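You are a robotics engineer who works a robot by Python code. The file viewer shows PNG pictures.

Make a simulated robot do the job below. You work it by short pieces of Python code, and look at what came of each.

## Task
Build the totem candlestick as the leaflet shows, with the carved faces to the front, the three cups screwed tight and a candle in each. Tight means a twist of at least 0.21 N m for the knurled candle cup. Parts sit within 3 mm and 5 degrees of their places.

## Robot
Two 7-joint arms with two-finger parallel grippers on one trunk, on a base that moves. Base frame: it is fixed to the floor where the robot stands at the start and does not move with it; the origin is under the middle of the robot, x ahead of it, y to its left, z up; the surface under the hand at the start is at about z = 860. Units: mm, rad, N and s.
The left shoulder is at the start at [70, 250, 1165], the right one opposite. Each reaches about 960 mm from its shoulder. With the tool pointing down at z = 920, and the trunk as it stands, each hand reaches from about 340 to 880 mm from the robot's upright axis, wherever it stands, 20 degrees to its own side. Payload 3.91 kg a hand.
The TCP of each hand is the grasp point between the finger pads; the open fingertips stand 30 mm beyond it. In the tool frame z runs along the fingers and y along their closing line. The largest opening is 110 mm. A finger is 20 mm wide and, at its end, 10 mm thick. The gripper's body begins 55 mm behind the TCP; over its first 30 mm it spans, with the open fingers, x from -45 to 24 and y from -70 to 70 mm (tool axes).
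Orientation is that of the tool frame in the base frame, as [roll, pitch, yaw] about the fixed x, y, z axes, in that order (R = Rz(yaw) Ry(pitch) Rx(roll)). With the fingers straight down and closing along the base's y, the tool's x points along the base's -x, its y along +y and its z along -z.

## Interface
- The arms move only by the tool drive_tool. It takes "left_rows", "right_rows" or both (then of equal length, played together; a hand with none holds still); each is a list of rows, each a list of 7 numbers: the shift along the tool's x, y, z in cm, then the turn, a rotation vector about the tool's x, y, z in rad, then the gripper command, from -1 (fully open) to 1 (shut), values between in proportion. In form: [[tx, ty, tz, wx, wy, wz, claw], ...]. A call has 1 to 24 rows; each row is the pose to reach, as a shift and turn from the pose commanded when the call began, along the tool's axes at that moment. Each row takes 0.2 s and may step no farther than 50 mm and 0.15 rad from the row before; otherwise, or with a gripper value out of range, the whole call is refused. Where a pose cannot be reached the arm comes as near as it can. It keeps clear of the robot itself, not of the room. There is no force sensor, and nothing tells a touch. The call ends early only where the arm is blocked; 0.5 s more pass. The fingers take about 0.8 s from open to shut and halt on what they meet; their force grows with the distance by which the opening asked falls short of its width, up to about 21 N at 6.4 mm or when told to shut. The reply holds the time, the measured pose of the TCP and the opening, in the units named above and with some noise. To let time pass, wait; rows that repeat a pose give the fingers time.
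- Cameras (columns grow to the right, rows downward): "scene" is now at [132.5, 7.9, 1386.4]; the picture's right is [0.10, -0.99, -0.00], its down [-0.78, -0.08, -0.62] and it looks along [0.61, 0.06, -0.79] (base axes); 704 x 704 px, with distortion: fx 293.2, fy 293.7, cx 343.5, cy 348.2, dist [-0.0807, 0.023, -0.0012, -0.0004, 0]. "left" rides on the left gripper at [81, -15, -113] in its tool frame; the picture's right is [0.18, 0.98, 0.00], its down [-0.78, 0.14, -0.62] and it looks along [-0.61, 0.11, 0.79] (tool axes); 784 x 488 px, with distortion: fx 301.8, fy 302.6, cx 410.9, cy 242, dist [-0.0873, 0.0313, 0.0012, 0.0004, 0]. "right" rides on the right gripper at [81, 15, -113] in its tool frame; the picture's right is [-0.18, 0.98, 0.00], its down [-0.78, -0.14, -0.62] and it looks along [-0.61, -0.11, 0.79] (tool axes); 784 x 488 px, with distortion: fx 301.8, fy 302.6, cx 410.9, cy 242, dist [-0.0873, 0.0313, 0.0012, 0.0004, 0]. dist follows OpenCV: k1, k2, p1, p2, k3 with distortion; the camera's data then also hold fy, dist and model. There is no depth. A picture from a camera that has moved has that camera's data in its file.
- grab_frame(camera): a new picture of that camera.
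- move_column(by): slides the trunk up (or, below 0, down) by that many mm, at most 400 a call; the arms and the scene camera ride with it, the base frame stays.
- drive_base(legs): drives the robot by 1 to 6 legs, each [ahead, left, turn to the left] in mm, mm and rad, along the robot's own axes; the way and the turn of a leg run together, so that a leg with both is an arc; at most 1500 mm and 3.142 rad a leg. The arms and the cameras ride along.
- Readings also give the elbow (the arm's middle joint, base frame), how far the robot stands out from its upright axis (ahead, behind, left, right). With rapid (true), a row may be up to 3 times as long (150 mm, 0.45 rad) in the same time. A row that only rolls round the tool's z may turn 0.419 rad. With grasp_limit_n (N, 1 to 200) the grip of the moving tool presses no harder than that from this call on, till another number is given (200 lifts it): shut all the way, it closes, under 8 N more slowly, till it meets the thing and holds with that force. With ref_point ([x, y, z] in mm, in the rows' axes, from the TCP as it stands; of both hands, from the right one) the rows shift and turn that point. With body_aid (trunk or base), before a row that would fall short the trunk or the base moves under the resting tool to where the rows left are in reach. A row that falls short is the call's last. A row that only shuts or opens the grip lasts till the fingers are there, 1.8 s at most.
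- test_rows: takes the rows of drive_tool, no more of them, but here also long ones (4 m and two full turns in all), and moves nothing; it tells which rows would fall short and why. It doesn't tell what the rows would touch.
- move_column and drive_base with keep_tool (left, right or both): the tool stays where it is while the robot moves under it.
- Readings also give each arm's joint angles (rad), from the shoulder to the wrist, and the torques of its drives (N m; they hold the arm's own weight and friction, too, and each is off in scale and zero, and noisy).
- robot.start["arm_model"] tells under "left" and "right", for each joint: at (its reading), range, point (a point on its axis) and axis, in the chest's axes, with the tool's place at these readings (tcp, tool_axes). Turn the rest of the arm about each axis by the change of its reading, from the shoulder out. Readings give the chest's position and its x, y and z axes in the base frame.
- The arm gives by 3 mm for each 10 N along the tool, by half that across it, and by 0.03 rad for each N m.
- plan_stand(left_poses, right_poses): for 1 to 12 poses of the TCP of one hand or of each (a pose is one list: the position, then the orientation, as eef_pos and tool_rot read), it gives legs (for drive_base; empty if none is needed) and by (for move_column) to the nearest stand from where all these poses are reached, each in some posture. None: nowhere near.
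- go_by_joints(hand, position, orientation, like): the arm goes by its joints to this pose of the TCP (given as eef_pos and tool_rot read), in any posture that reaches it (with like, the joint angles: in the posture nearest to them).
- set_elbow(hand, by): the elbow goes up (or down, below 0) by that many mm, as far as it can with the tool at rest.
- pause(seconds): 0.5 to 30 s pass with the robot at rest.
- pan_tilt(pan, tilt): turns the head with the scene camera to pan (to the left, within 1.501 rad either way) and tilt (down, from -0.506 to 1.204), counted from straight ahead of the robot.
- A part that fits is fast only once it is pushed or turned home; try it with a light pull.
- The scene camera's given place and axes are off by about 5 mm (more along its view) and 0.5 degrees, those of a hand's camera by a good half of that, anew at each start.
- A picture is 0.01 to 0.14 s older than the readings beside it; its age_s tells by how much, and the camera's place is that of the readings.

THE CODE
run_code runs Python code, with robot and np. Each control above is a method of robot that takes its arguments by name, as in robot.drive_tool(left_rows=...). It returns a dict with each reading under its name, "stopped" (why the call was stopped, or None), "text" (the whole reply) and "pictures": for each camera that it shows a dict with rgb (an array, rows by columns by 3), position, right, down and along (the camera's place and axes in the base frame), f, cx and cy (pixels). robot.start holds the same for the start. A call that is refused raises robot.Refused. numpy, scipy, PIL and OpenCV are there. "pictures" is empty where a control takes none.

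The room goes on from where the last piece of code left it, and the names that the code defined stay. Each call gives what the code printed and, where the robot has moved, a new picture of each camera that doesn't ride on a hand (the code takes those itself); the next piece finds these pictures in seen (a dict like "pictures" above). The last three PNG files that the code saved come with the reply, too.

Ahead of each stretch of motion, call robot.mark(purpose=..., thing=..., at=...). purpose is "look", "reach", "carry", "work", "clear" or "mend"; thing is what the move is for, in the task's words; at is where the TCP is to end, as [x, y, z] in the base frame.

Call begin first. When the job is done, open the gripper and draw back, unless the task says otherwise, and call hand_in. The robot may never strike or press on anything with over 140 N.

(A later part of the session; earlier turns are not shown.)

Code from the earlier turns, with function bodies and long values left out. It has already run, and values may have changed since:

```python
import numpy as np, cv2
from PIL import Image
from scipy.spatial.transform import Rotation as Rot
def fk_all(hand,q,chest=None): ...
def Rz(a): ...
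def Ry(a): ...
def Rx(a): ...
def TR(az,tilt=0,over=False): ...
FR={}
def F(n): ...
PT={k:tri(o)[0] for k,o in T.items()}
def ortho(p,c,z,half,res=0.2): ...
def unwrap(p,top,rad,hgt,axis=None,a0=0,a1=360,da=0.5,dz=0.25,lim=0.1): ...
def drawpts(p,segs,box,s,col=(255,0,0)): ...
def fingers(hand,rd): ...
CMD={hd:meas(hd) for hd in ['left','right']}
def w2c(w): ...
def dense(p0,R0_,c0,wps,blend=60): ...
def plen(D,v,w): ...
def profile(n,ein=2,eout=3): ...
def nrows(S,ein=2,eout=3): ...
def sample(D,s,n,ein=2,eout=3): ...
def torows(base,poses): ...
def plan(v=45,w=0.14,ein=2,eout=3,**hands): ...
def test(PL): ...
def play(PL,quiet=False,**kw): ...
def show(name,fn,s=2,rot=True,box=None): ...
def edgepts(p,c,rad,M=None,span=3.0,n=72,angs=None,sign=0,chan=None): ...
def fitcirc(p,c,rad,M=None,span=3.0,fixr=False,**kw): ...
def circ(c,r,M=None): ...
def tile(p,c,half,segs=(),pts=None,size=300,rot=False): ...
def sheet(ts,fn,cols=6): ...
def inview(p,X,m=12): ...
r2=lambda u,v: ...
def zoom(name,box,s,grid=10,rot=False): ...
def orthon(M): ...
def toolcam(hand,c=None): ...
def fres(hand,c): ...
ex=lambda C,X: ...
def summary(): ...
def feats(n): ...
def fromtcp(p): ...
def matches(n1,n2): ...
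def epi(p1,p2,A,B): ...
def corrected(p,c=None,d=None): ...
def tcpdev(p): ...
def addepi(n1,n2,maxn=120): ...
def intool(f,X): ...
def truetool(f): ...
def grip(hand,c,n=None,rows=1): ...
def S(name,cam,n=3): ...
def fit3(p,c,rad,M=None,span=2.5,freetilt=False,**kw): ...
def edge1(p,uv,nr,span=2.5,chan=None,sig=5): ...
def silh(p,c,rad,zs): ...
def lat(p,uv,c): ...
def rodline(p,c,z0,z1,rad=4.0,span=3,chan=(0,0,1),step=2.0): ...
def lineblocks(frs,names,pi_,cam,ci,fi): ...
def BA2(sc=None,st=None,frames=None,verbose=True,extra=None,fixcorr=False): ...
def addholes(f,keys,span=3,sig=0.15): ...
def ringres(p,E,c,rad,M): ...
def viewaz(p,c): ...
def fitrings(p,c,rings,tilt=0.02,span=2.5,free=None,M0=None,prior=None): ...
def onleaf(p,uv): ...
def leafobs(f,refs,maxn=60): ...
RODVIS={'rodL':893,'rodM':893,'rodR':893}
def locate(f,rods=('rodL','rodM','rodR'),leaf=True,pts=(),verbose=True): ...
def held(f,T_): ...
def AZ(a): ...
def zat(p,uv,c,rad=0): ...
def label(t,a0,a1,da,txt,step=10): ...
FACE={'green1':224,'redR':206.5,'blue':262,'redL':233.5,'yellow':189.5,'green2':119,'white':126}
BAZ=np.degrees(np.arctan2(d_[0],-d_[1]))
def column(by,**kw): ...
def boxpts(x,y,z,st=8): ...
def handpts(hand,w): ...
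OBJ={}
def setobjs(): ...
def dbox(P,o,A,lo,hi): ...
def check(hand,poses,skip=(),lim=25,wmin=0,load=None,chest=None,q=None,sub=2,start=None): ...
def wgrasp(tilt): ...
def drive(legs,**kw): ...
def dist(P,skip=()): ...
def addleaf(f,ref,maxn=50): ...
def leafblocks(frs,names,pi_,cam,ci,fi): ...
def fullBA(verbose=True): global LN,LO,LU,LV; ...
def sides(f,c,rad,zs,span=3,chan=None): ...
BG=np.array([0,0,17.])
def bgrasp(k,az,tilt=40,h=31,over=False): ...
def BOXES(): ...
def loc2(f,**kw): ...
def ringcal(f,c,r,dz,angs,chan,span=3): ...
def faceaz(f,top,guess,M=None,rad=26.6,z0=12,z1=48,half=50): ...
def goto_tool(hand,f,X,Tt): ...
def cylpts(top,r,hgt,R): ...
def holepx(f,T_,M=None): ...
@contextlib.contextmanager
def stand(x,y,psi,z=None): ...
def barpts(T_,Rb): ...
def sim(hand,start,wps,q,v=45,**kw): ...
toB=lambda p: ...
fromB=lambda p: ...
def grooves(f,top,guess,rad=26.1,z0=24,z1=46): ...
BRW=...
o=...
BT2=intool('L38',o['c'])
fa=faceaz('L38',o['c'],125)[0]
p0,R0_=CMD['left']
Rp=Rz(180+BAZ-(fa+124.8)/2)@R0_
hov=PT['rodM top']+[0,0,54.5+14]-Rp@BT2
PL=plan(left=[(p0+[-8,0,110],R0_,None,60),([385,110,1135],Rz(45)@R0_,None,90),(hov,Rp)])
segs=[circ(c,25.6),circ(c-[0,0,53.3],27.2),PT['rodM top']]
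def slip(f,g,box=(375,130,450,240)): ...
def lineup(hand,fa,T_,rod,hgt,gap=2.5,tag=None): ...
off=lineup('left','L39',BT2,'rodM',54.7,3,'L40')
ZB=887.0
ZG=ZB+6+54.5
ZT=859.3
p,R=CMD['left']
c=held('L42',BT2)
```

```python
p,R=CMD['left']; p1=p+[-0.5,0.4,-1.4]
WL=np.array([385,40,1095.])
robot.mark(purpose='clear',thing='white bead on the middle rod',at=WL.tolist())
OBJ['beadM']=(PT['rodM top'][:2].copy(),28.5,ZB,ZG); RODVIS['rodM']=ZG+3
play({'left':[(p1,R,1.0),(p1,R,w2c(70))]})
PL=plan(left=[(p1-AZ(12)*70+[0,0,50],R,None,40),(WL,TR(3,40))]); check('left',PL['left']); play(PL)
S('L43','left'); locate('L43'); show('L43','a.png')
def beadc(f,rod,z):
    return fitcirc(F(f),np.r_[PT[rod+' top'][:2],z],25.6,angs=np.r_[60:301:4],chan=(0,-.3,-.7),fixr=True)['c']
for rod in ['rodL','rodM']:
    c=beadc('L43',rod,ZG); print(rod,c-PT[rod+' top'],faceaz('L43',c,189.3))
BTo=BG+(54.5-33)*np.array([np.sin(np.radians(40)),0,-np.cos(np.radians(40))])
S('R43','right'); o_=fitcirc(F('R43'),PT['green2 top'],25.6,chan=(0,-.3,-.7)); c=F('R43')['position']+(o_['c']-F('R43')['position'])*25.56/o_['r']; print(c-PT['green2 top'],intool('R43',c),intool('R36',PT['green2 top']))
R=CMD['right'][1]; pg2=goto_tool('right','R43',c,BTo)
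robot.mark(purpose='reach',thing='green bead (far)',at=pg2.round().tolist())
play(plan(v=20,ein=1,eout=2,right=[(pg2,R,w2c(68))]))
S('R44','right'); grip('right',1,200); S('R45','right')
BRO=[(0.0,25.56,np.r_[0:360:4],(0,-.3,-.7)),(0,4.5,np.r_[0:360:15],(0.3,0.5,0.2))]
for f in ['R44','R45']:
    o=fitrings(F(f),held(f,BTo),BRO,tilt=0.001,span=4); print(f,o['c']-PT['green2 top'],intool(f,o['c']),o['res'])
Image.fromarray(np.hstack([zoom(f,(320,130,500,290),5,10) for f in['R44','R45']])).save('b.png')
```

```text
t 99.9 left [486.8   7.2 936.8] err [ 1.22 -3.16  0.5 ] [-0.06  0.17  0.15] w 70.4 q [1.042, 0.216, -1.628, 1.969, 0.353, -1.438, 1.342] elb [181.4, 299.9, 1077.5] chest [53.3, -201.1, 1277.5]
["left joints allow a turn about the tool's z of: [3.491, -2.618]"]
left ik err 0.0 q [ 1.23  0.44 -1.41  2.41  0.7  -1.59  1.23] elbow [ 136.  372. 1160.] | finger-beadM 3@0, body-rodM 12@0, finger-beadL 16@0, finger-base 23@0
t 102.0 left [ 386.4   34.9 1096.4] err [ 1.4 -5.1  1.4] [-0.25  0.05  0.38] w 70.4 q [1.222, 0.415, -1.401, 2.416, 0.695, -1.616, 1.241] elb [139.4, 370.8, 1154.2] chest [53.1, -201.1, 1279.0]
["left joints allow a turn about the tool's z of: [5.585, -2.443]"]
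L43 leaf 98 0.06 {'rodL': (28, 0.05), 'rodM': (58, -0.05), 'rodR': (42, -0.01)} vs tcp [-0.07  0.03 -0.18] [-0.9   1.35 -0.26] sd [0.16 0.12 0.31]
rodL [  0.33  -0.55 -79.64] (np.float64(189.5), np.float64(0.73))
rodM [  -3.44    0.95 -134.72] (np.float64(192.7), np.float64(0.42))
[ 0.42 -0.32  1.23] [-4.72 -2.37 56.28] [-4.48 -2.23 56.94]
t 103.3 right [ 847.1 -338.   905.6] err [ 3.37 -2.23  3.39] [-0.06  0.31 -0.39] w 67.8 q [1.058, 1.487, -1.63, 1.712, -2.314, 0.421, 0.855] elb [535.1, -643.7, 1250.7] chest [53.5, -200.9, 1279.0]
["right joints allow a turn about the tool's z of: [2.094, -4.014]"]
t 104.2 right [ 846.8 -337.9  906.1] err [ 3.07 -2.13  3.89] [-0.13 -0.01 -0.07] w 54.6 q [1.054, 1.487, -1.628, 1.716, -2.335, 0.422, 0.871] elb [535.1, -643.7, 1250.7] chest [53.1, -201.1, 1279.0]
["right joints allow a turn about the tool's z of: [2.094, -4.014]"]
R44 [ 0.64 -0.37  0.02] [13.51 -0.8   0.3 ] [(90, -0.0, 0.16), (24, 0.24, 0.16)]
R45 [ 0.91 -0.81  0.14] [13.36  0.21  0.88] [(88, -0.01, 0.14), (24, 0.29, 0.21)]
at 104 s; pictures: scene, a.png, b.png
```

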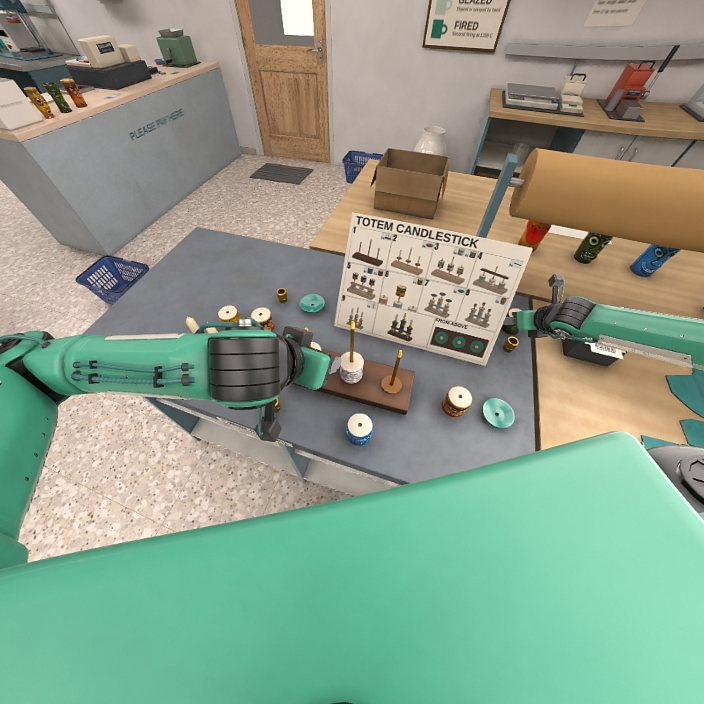

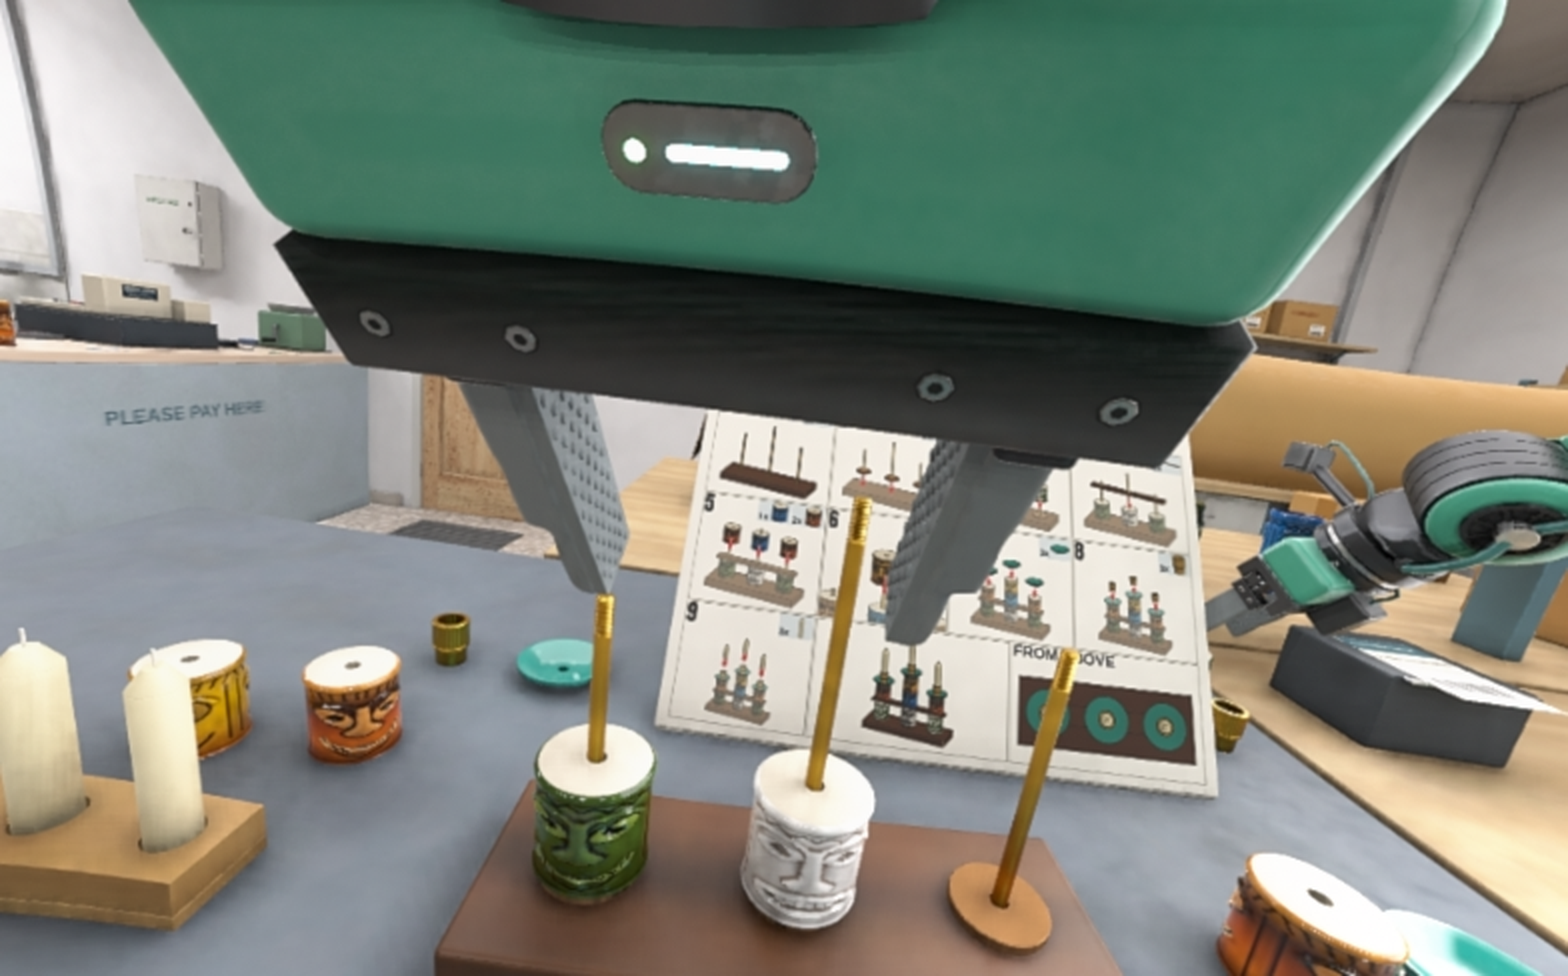

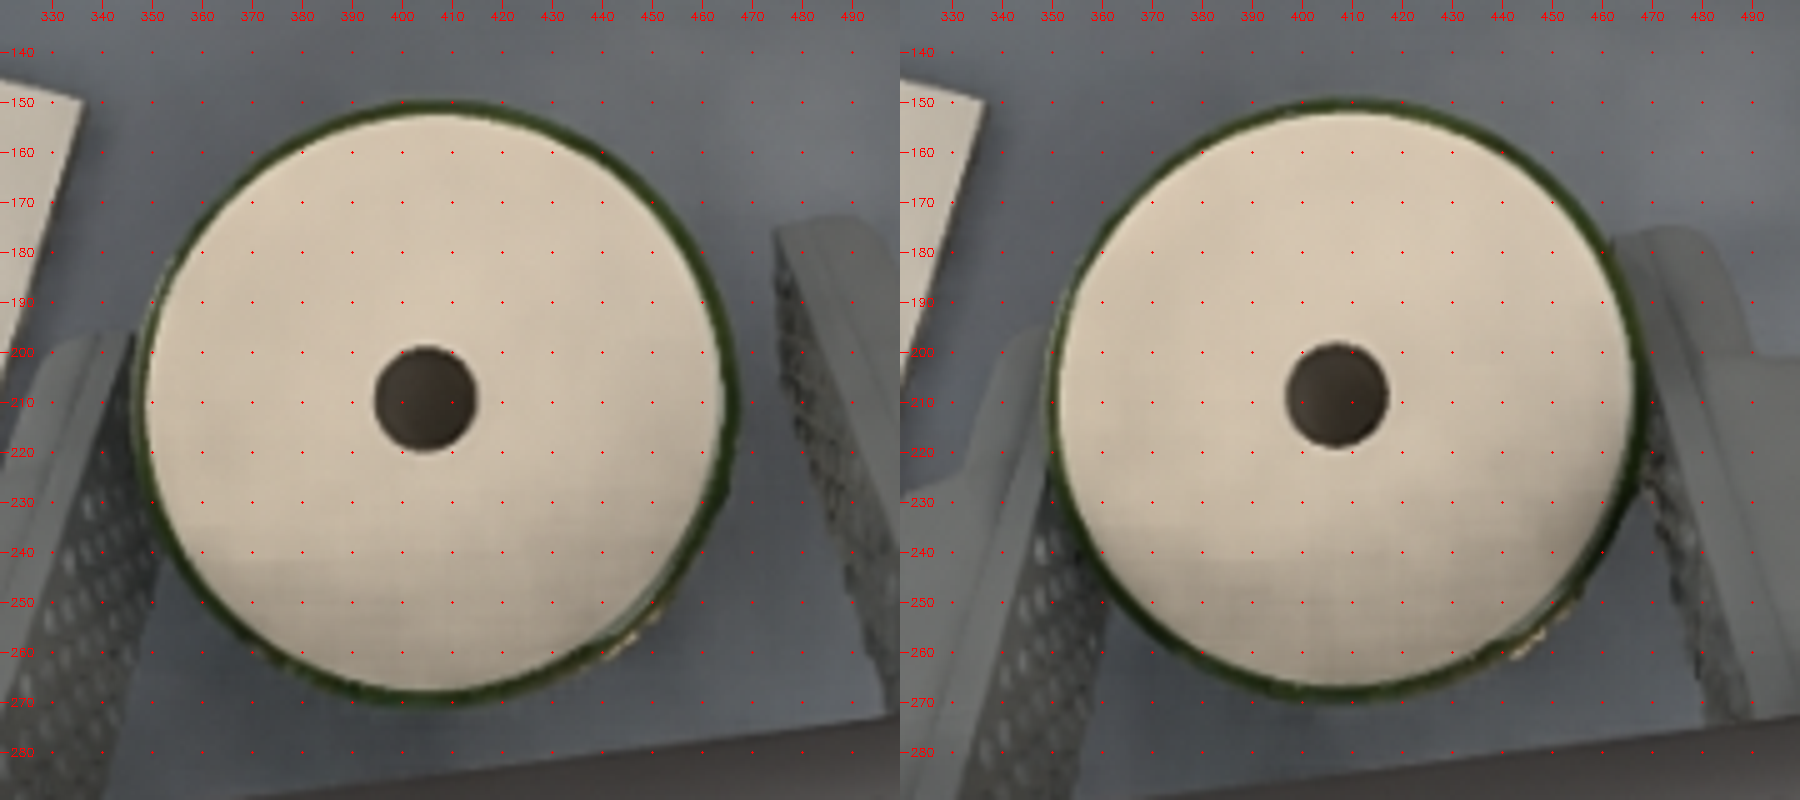

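```python
BT3=intool('R45',o['c'])
p0,R0_=CMD['right']; Rp=Rz(180+BAZ-FACE['green2'])@R0_; hov=PT['rodR top']+[0,0,54.5+14]-Rp@BT3
OBJ.pop('green2')
robot.mark(purpose='carry',thing='green bead onto the right rod',at=(hov-[0,0,148]).round().tolist())
PL=plan(right=[(p0+[-12,-40,65],R0_,None,40),([690,-370,1060],Rz(28)@R0_,None,110),(hov+[25,-70,10],Rp,None,50),(hov,Rp)])
print(hov,test(PL)); qs=check('right',PL['right']+[(hov-[0,0,148],Rp,1)],wmin=54,load=cylpts(BT3,28,55,R0_),lim=30,sub=4); print(min(fk_all('right',q)[2][3][2] for q in qs))
```

```text
[ 514.58 -100.13 1087.8 ] (15, 'every row is in reach')
right ik err 0.0 q [ 0.96  1.22 -1.51  2.25 -2.04  0.61 -0.04] elbow [ 585. -572. 1190.] | load-table -1@0, load-base 6@15, finger-table 17@0, load-rodR 17@13, body-leaflet 20@0, finger-rodR 23@15, body-cupR 23@0, finger-base 23@15, body-rodR 24@15, load-cupR 26@2, finger-cupR 28@0
1190.2486685376803
at 104 s; pictures: scene
```

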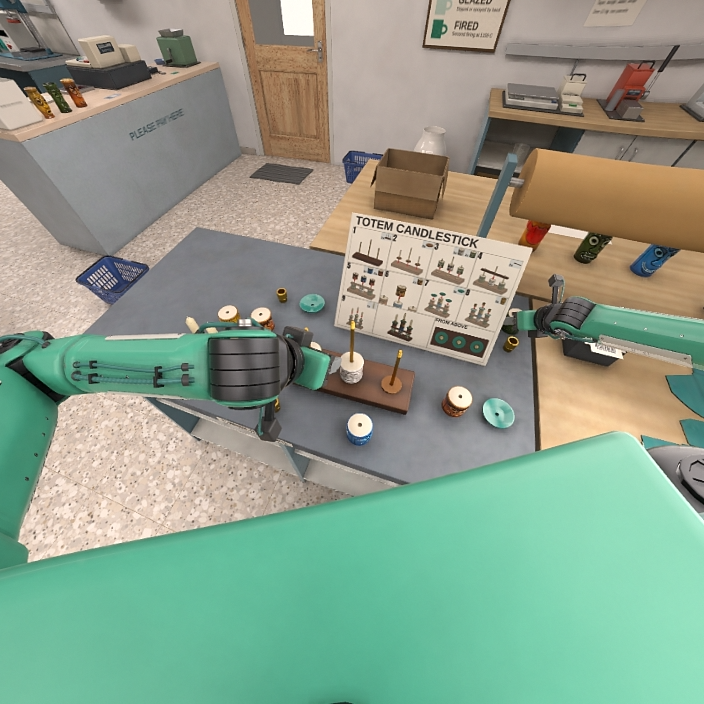

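```python
play(PL)
S('R46','right'); locate('R46'); S('L46','left'); locate('L46'); S('S46','scene'); locate('S46')
o=fitrings(F('R46'),held('R46',BT3),BRO,tilt=0.001,span=3); print(intool('R46',o['c']),BT3,o['res']); c=held('R46',BT3); print(c-PT['rodR top'])
zs=c[2]-np.arange(36,50,2.0)
for f in ['L46','S46']:
    a1,a2=sides(f,c,26,zs,span=3); print(f,((a1+a2)/2).round(2),((a1-a2)/2).round(1))
print(faceaz('L46',c,189.3),faceaz('S46',c,189.3))
segs=[circ(c,25.6),circ(c-[0,0,53.3],27.2),PT['rodR top']]
show('R46','a.png',rot=False); sheet([tile(F(f),c-[0,0,35],55,segs,None,750,f[0]!='S') for f in['L46','S46']],'b.png')
```

```text
t 107.6 right [ 517.9 -101.5 1089.3] err [ 3.32 -1.37  1.5 ] [-0.33  0.14 -0.05] w 54.6 q [1.18, 1.319, -1.314, 2.407, -1.696, 0.866, -0.049] elb [579.3, -586.4, 1247.0] chest [52.7, -199.1, 1287.0]
["right joints allow a turn about the tool's z of: [2.967, -2.967]"]
R46 leaf 165 0.08 {'rodL': (13, 0.0), 'rodM': (29, -0.01)} vs tcp [ 0.02 -0.15 -0.05] [-0.39 -0.6   0.78] sd [0.22 0.17 0.15]
L46 leaf 76 0.05 {'rodL': (27, 0.04), 'rodM': (58, -0.04), 'rodR': (42, -0.01)} vs tcp [-0.05  0.03 -0.13] [-0.89  1.15 -0.21] sd [0.17 0.12 0.32]
S46 leaf 14 0.04 {'rodR': (52, -0.02)} vs tcp [-0.01 -0.01 -0.01] [ 0.1  -0.14 -0.03] sd [0.26 0.22 0.25]
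[13.07  0.11  1.22] [13.36  0.21  0.88] [(90, -0.01, 0.14), (24, 0.29, 0.1)]
[ 3.32 -1.86 70.68]
L46 [-0.91 -0.53  0.69 -0.18  0.08   nan   nan] [26.8 26.6 27.6 26.1 25.9  nan  nan]
S46 [ 2.48   nan   nan -1.33   nan   nan   nan] [23.1  nan  nan 26.8  nan  nan  nan]
(np.float64(176.8), np.float64(0.18)) (np.float64(180.2), np.float64(0.19))
at 108 s; pictures: scene, a.png, b.png
```

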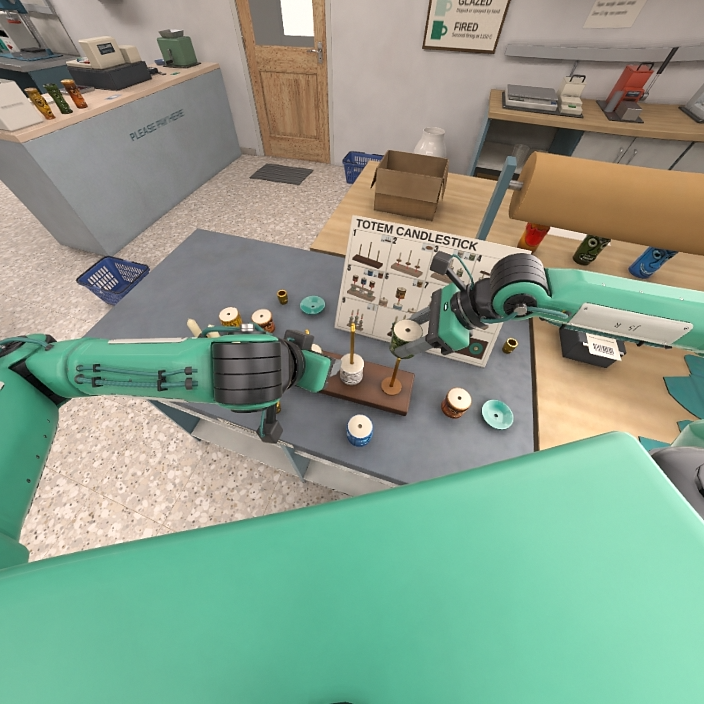

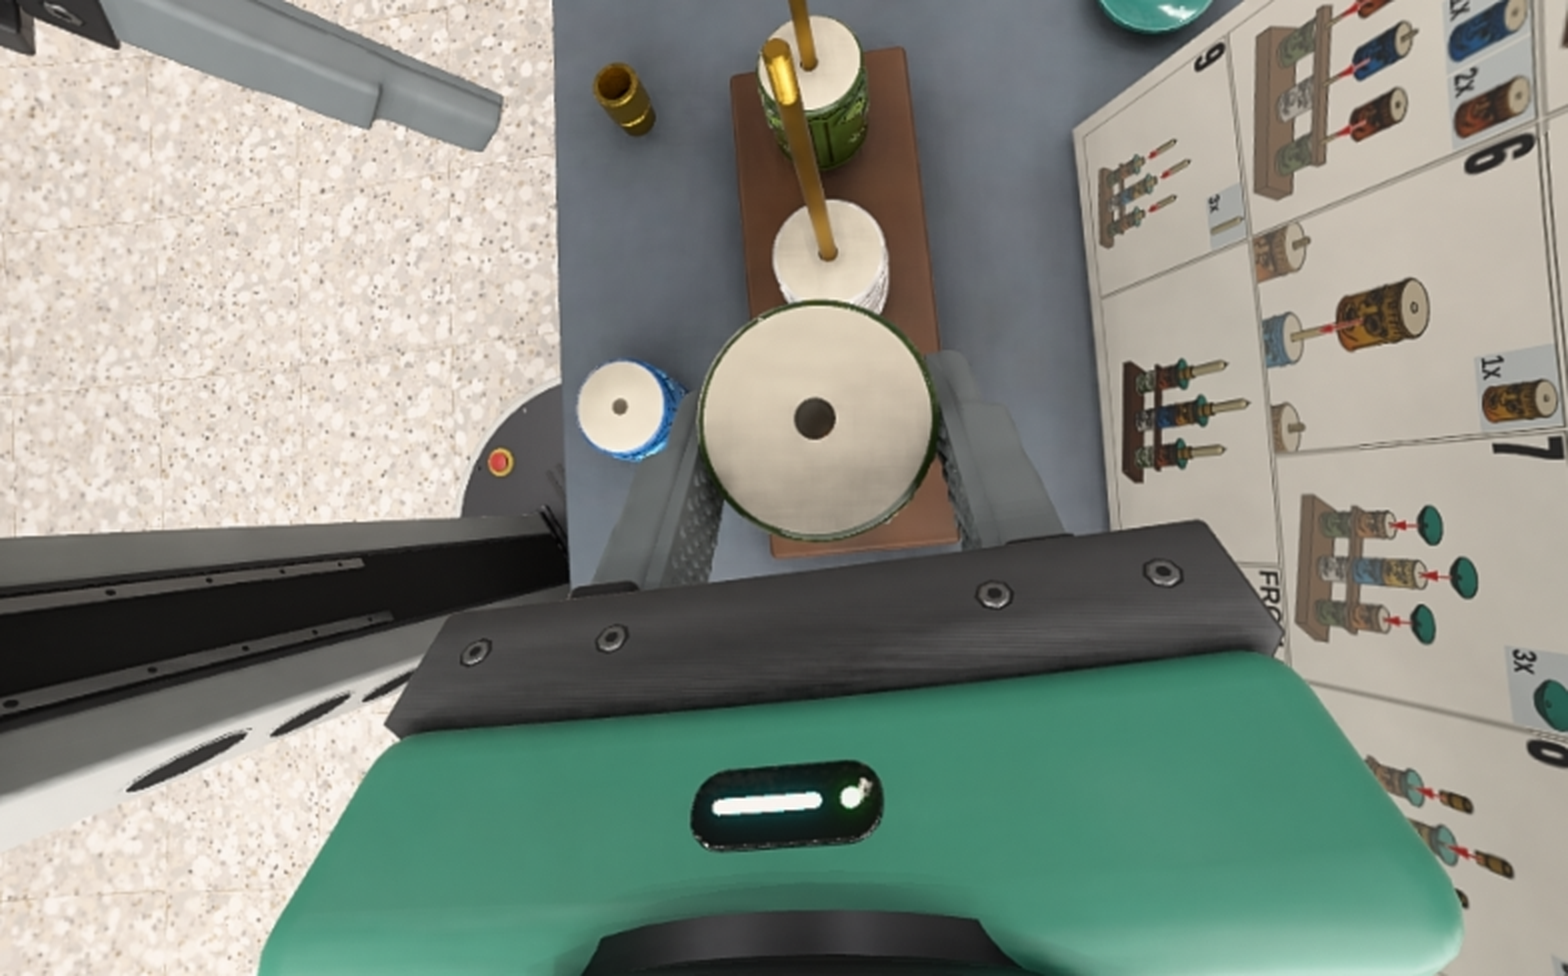

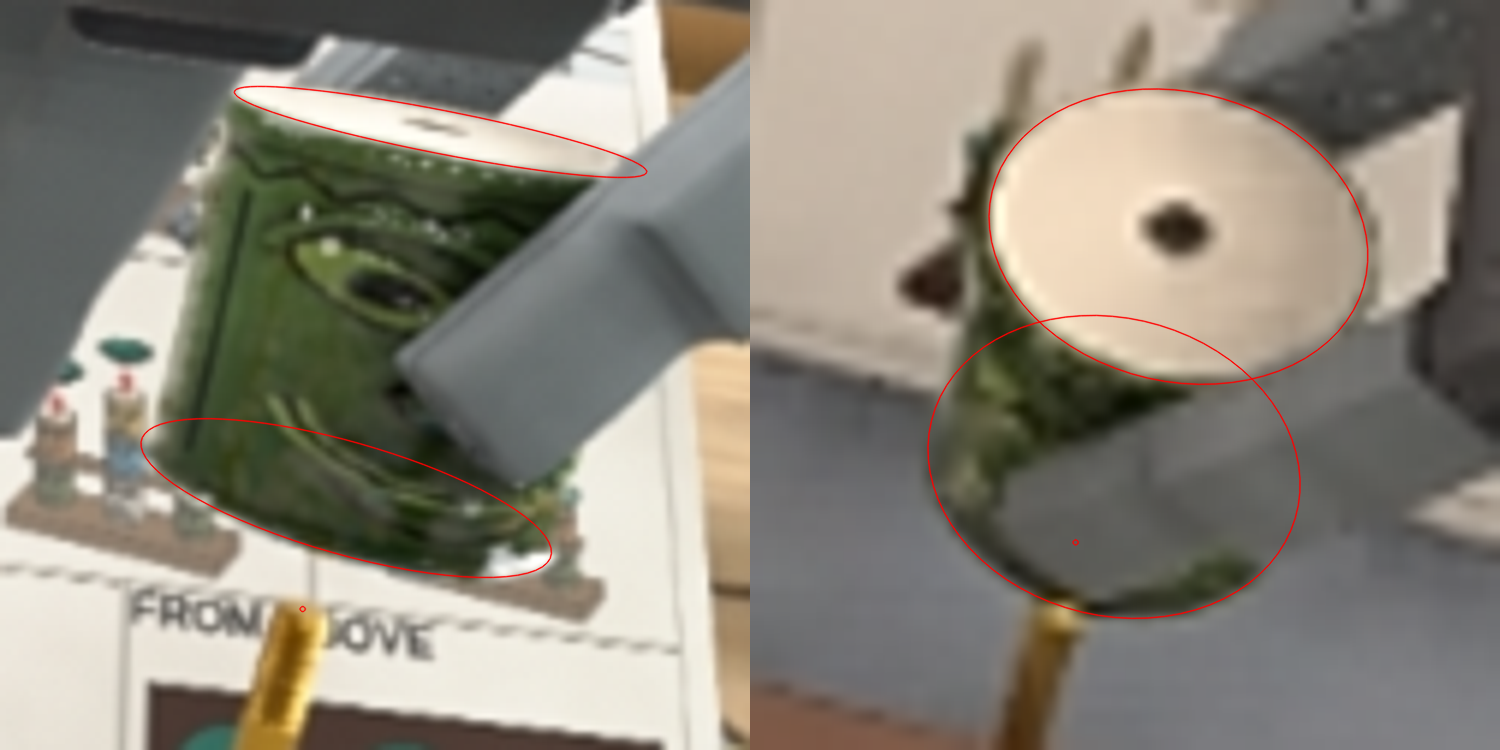

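```python
ax=truetool('R45')[1].T@np.array([0,0,1.]); BB3=BT3-ax*54.5+np.array([-0.1,0,0.15]); a_=truetool('R46')[1]@ax; print('lean',np.degrees(a_[:2]),held('R46',BB3)-PT['rodR top'])
Image.fromarray(np.vstack([label(unwrap(F('L46'),c,26.2,55,dz=0.25,da=0.125,a0=80,a1=230),80,230,0.125,'green2'),label(unwrap(F('L43'),beadc('L43','rodL',ZG),26.2,55,dz=0.25,da=0.125,a0=80,a1=230),80,230,0.125,'green1')])).save('a.png')
p,R=CMD['right']; Dl=Rot.from_rotvec(np.cross(a_,[0,0,1])).as_matrix(); R2=Dl@R
off=held('R46',BB3)-PT['rodR top']; p2=p+R@BB3-R2@BB3-off+[0,0,3]
play(plan(v=10,ein=1,eout=1,right=[(p2,R2)]))
S('R47','right'); locate('R47'); off=held('R47',BB3)-PT['rodR top']; print(off,'lean',np.degrees((truetool('R47')[1]@ax)[:2]))
S('S47','scene'); locate('S47'); c=held('R47',BT3); o_=fitcirc(F('S47'),c,25.6,span=1.5,angs=np.r_[20:200:4],chan=(0,-.3,-.7),fixr=True); print('scene',o_['c']-c,o_['n'])
```

```text
lean [0.13 0.28] [ 3.19 -2.11 16.  ]
t 108.5 right [ 513.3  -98.9 1077.9] err [ 2.02 -0.65  3.14] [ 0.09  0.   -0.1 ] w 54.6 q [1.148, 1.312, -1.332, 2.407, -1.747, 0.831, -0.04] elb [578.6, -587.7, 1241.7] chest [52.5, -199.5, 1287.0]
["right joints allow a turn about the tool's z of: [2.967, -2.967]"]
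R47 leaf 170 0.08 {'rodL': (10, -0.11), 'rodM': (32, 0.02)} vs tcp [ 0.01 -0.03  0.03] [ 1.58 -1.19 -0.8 ] sd [0.16 0.16 0.13]
[0.37 0.43 3.18] lean [-0.02 -0.41]
S47 leaf 15 0.04 {'rodR': (44, 0.02)} vs tcp [-0.01 -0.01 -0.01] [ 0.14 -0.18 -0.02] sd [0.26 0.22 0.25]
scene [0.41 0.11 0.  ] 45
at 109 s; pictures: scene, a.png
```

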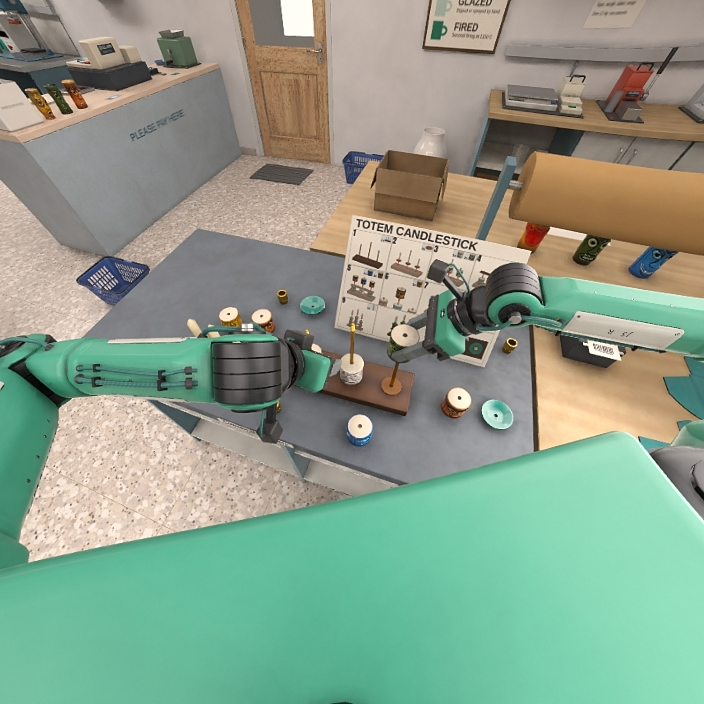

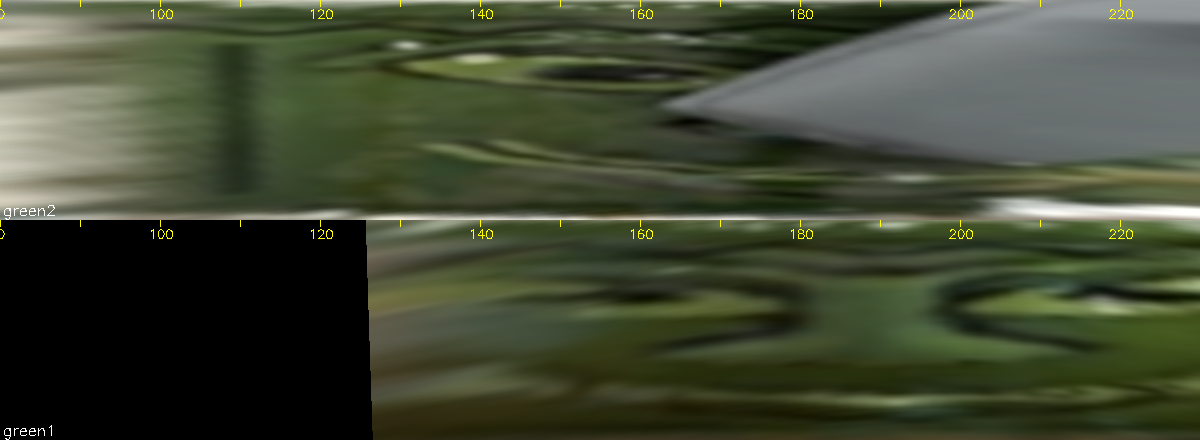

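```python
p,R=CMD['right']; R2=Rx(-0.2)@R; play(plan(v=4,ein=1,eout=1,right=[(p+R@BB3-R2@BB3+[-0.5,-0.4,-9],R2)]))
S('R48','right'); locate('R48'); off=held('R48',BB3)-PT['rodR top']; o=fitrings(F('R48'),held('R48',BT3),BRO,tilt=0.001); print(off,intool('R48',o['c']),'lean',np.degrees((truetool('R48')[1]@ax)[:2]))
if np.linalg.norm(intool('R48',o['c'])-[13.07,0.11,1.22])<0.5 and off[2]<-4.5:
    p,R=CMD['right']; c=held('R48',BT3); play(plan(v=16,ein=1,eout=3,right=[(p+[-off[0]*.7,-off[1]*.7,ZG+0.6-c[2]],R)]))
    S('R49','right'); locate('R49'); c=held('R49',BT3); print(c-PT['rodR top'],c); S('L49','left'); locate('L49')
    show('R49','a.png',rot=False); sheet([tile(F('L49'),c-[0,0,30],55,[circ(c,25.6)],None,700,True)],'b.png')
```

```text
t 109.6 right [ 514.1 -100.1 1068.7] err [ 3.32 -1.61  2.9 ] [-0.14 -0.18 -0.11] w 54.6 q [1.133, 1.306, -1.34, 2.403, -1.777, 0.827, -0.033] elb [583.2, -585.3, 1238.1] chest [52.5, -199.4, 1287.0]
["right joints allow a turn about the tool's z of: [2.967, -2.967]"]
R48 leaf 161 0.08 {'rodM': (30, 0.01)} vs tcp [-0.02 -0.02  0.01] [ 0.16  0.17 -0.63] sd [0.16 0.17 0.13]
[-0.12  0.14 -5.95] [13.07  0.14  1.25] lean [-0.19  0.05]
t 112.1 right [ 513.1 -100.   942.1] err [ 2.24 -1.41  4.15] [-0.14 -0.18 -0.11] w 54.6 q [0.902, 1.225, -1.471, 2.258, -2.075, 0.616, -0.037] elb [583.1, -575.1, 1191.5] chest [53.4, -200.1, 1285.9]
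["right joints allow a turn about the tool's z of: [3.142, -3.665]"]
R49 leaf 99 0.12 {'rodR': (24, 0.04)} vs tcp [ 0.01 -0.04  0.  ] [ 0.92 -0.32 -0.86] sd [0.12 0.12 0.14]
[ -0.49  -0.16 -78.09] [512.09 -89.68 949.12]
L49 leaf 74 0.05 {'rodL': (27, 0.03), 'rodM': (58, -0.05)} vs tcp [-0.06  0.02 -0.12] [-0.79  1.13 -0.32] sd [0.19 0.14 0.3 ]
at 112 s; pictures: scene, a.png, b.png
```

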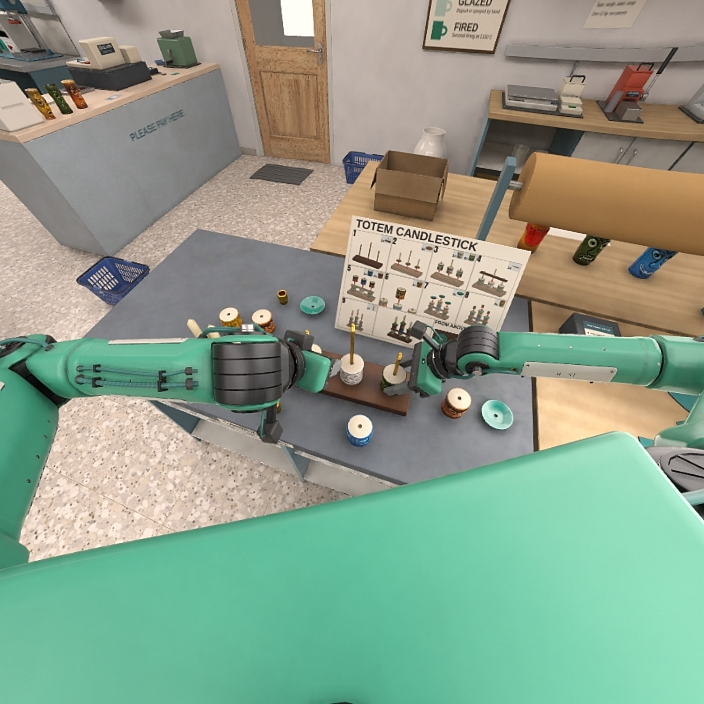

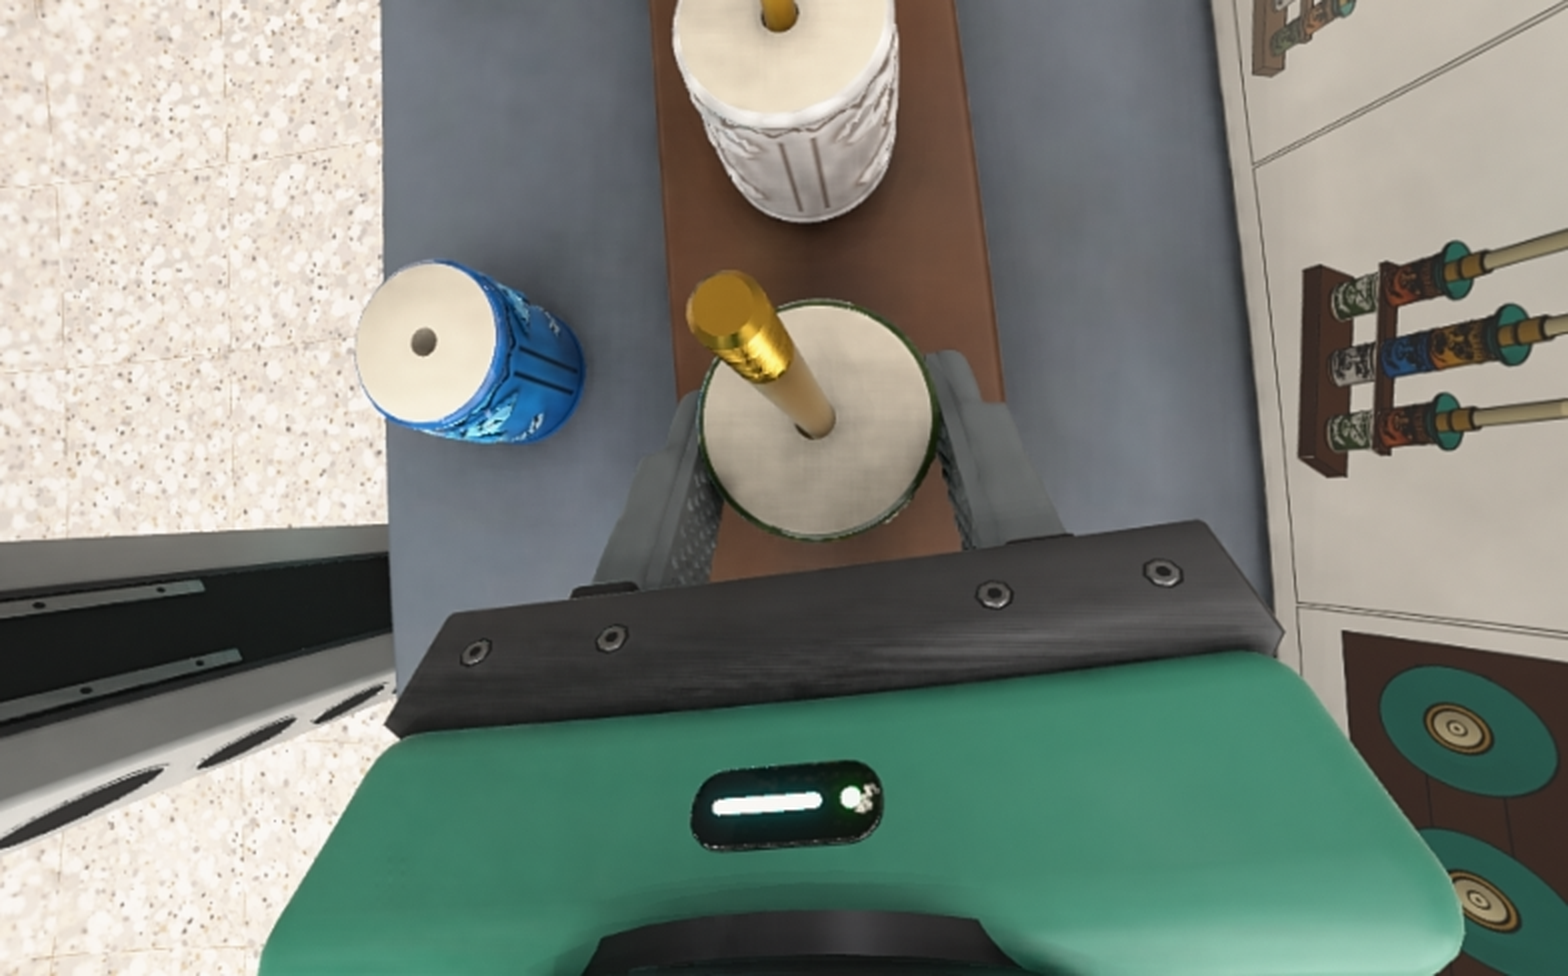

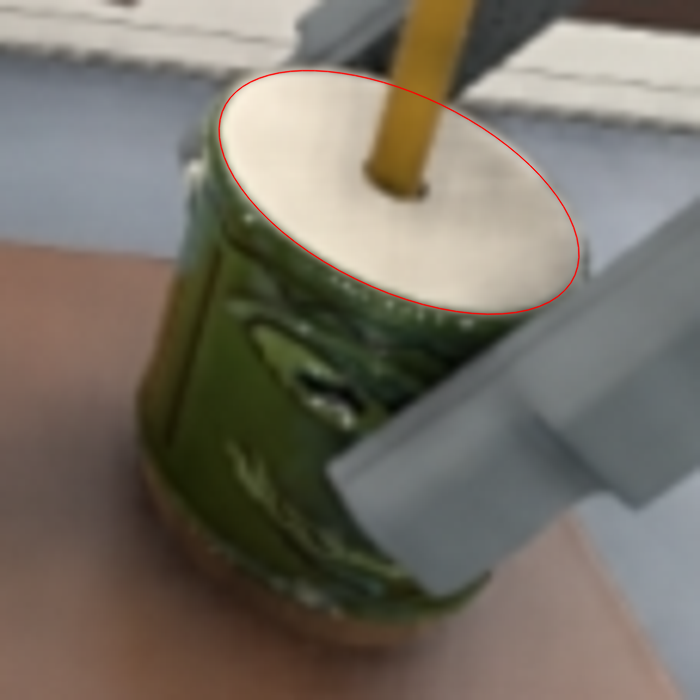

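```python
import inspect
p,R=CMD['right']; p1=p+[0.4,0.1,-1.3]
robot.mark(purpose='clear',thing='green bead on the right rod',at=list(map(float,p1)))
play({'right':[(p1,R,1.0),(p1,R,w2c(70))]})
OBJ['beadR']=(PT['rodR top'][:2],28.5,ZB,ZG); RODVIS['rodR']=ZG+3
S('R50','right'); S('L50','left'); S('S50','scene')
show('L50','a.png',rot=True); show('R50','b.png',rot=False)
```

```text
t 112.8 right [513.6 -99.6 939.9] err [ 2.34 -1.11  3.25] [-0.21 -0.11 -0.1 ] w 70.4 q [0.901, 1.225, -1.473, 2.253, -2.072, 0.613, -0.044] elb [583.8, -574.0, 1191.8] chest [53.2, -200.1, 1286.0]
["right joints allow a turn about the tool's z of: [3.142, -3.665]"]
at 113 s; pictures: scene, a.png, b.png
```

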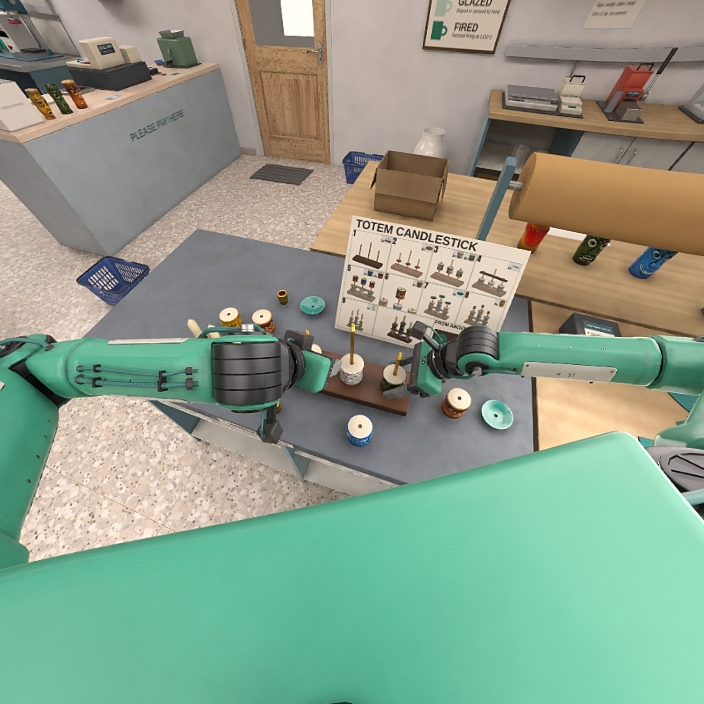

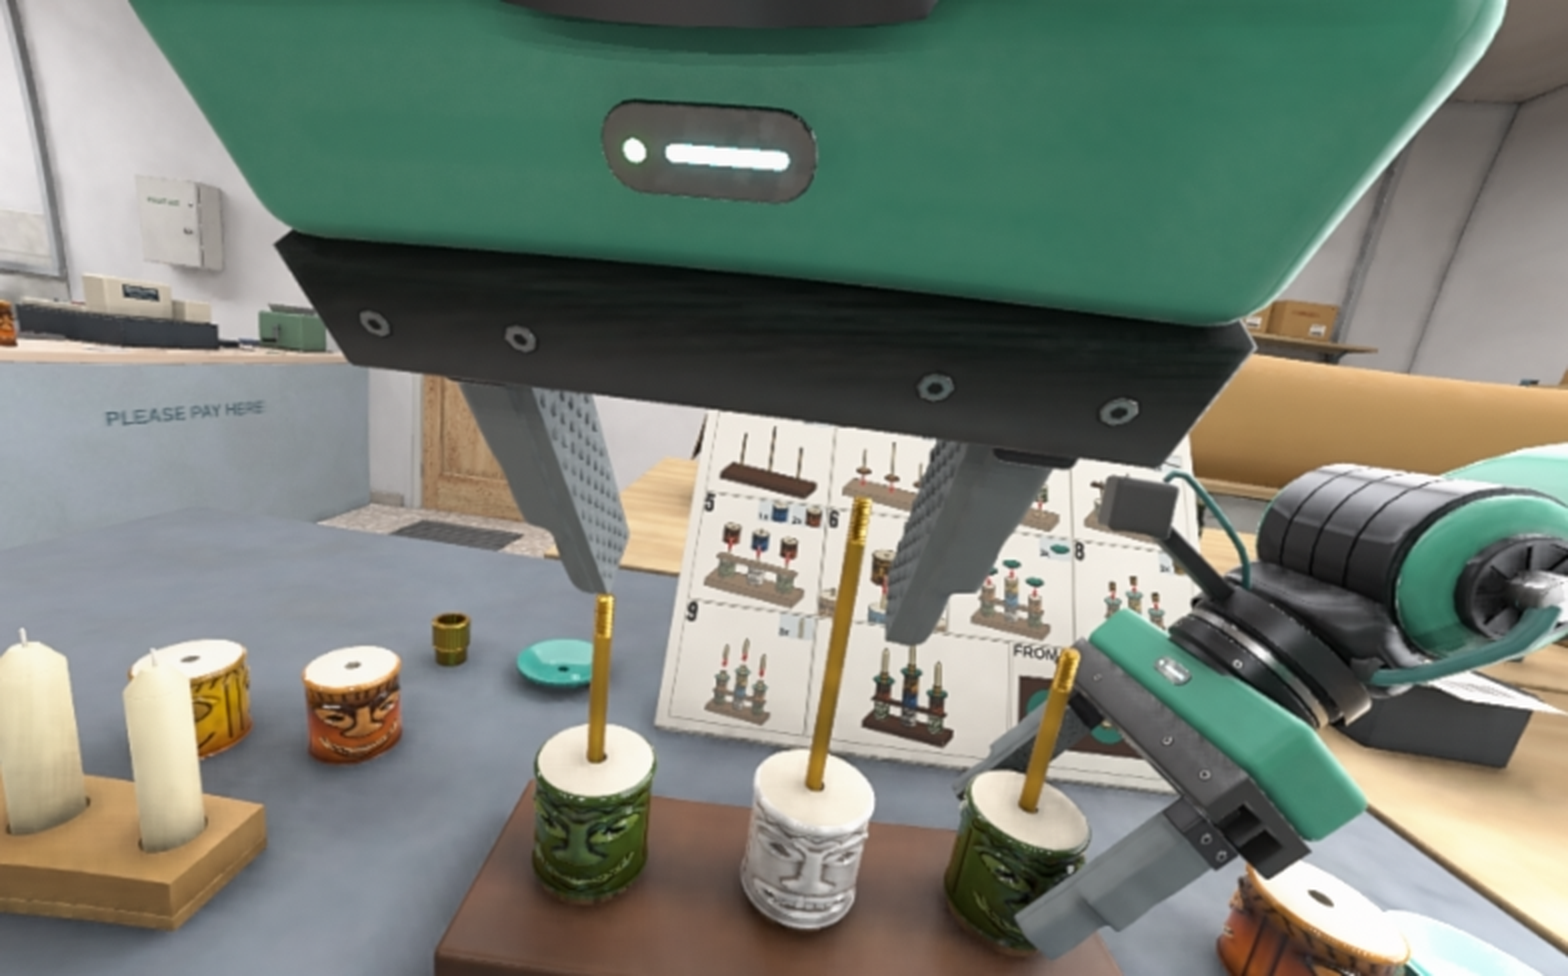

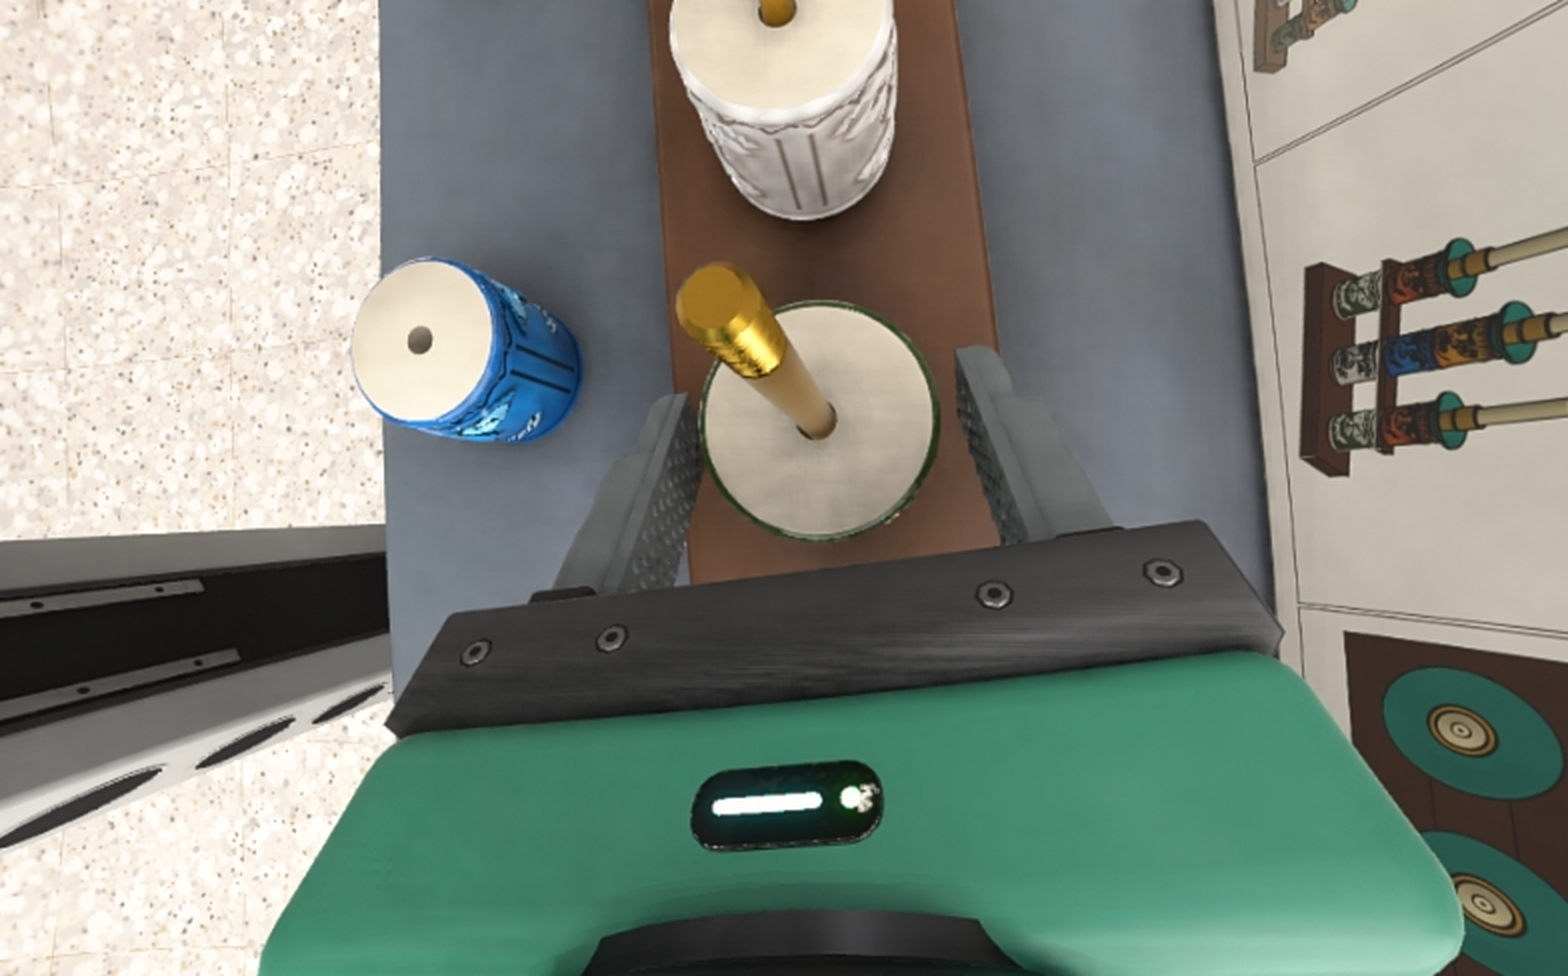

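```python
BARC=PT['barM'].copy(); d=PT['barL']-PT['barR']; BARAZ=np.degrees(np.arctan2(d[1],d[0])); print(BARC,BARAZ)
print(BOXES())
Rb=TR(BARAZ,45,True); pb=np.r_[(BARC-AZ(BARAZ)*85)[:2],ZT+0.7]-Rb@[-10,0,30]; print(pb)
p,R=CMD['right']
wps=[(p+[14,-70,55],R,None,50),([690,-400,1030],None,None,150),(pb+[0,-150,100],Rb,w2c(60),100),(pb+[4,-40,55],Rb,w2c(60))]
PL=plan(v=48,right=wps); qs=check('right',PL['right'],lim=45); print(test(PL)); print([round(fk_all('right',q)[2][3][2]) for q in qs])
qs=check('right',[(pb+[0,0,20],Rb,w2c(60)),(pb,Rb,w2c(60))],q=qs[-1],start=PL['right'][-1],lim=45)
```

```text
[ 923.26 -138.69  867.3 ] 97.50602793846733
{'leaflet': (array([630.61, 126.34, 863.73]), array([[ 0.13,  0.5 , -0.86],
       [-0.99,  0.06, -0.11],
       [-0.  ,  0.87,  0.5 ]]), (0, 0, -4), (np.float64(420.6821763441251), np.float64(300.69260602608426), 0)), 'plate': (array([630.61, 126.34, 859.3 ]), array([[ 0.13,  0.99,  0.  ],
       [-0.99,  0.13,  0.  ],
       [-0.  , -0.  ,  1.  ]]), (0, 0, -5), (np.float64(420.6821763441251), 192, 3)), 'base': (array([496.27,   8.94, 859.3 ]), array([[ 0.99, -0.16,  0.  ],
       [ 0.16,  0.99,  0.  ],
       [ 0.  ,  0.  ,  1.  ]]), (-55, -150, -5), (55, 150, 27.700000000000045)), 'rack': (array([425. , 355. , 859.3]), array([[ 0.99, -0.13,  0.  ],
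       [ 0.13,  0.99,  0.  ],
       [ 0.  ,  0.  ,  1.  ]]), (-25, -87, -5), (25, 87, 27)), 'printer': (array([ 925. , -560. ,  859.3]), array([[ 0.99, -0.13,  0.  ],
       [ 0.13,  0.99,  0.  ],
       [ 0.  ,  0.  ,  1.  ]]), (-85, -75, 0), (85, 75, 85)), 'table': (array([299. ,   0. , 859.3]), array([[ 0.99, -0.13,  0.  ],
       [ 0.13,  0.99,  0.  ],
       [ 0.  ,  0.  ,  1.  ]]), (0, -2000, -40), (1500, 780, 0))}
[ 936.21 -236.99  888.28]
right ik err 0.0 q [ 1.15  1.06 -1.48  0.75 -0.67  1.19 -1.68] elbow [ 621. -505. 1200.] | finger-beadR 3@0, finger-base 25@0, finger-rodR 28@0, body-rodR 28@0, body-beadR 42@0
(17, 'every row is in reach')
[1199, 1222, 1256, 1284, 1303, 1315, 1320, 1318, 1310, 1296, 1279, 1260, 1239, 1219, 1208, 1203, 1200]
right ik err 0.0 q [ 1.08  0.93 -1.47  0.64 -0.64  1.14 -1.73] elbow [ 626. -464. 1168.] | finger-table 1@1, finger-plate 19@1, body-table 36@1, finger-gussetR 39@1
at 113 s; pictures: scene
```

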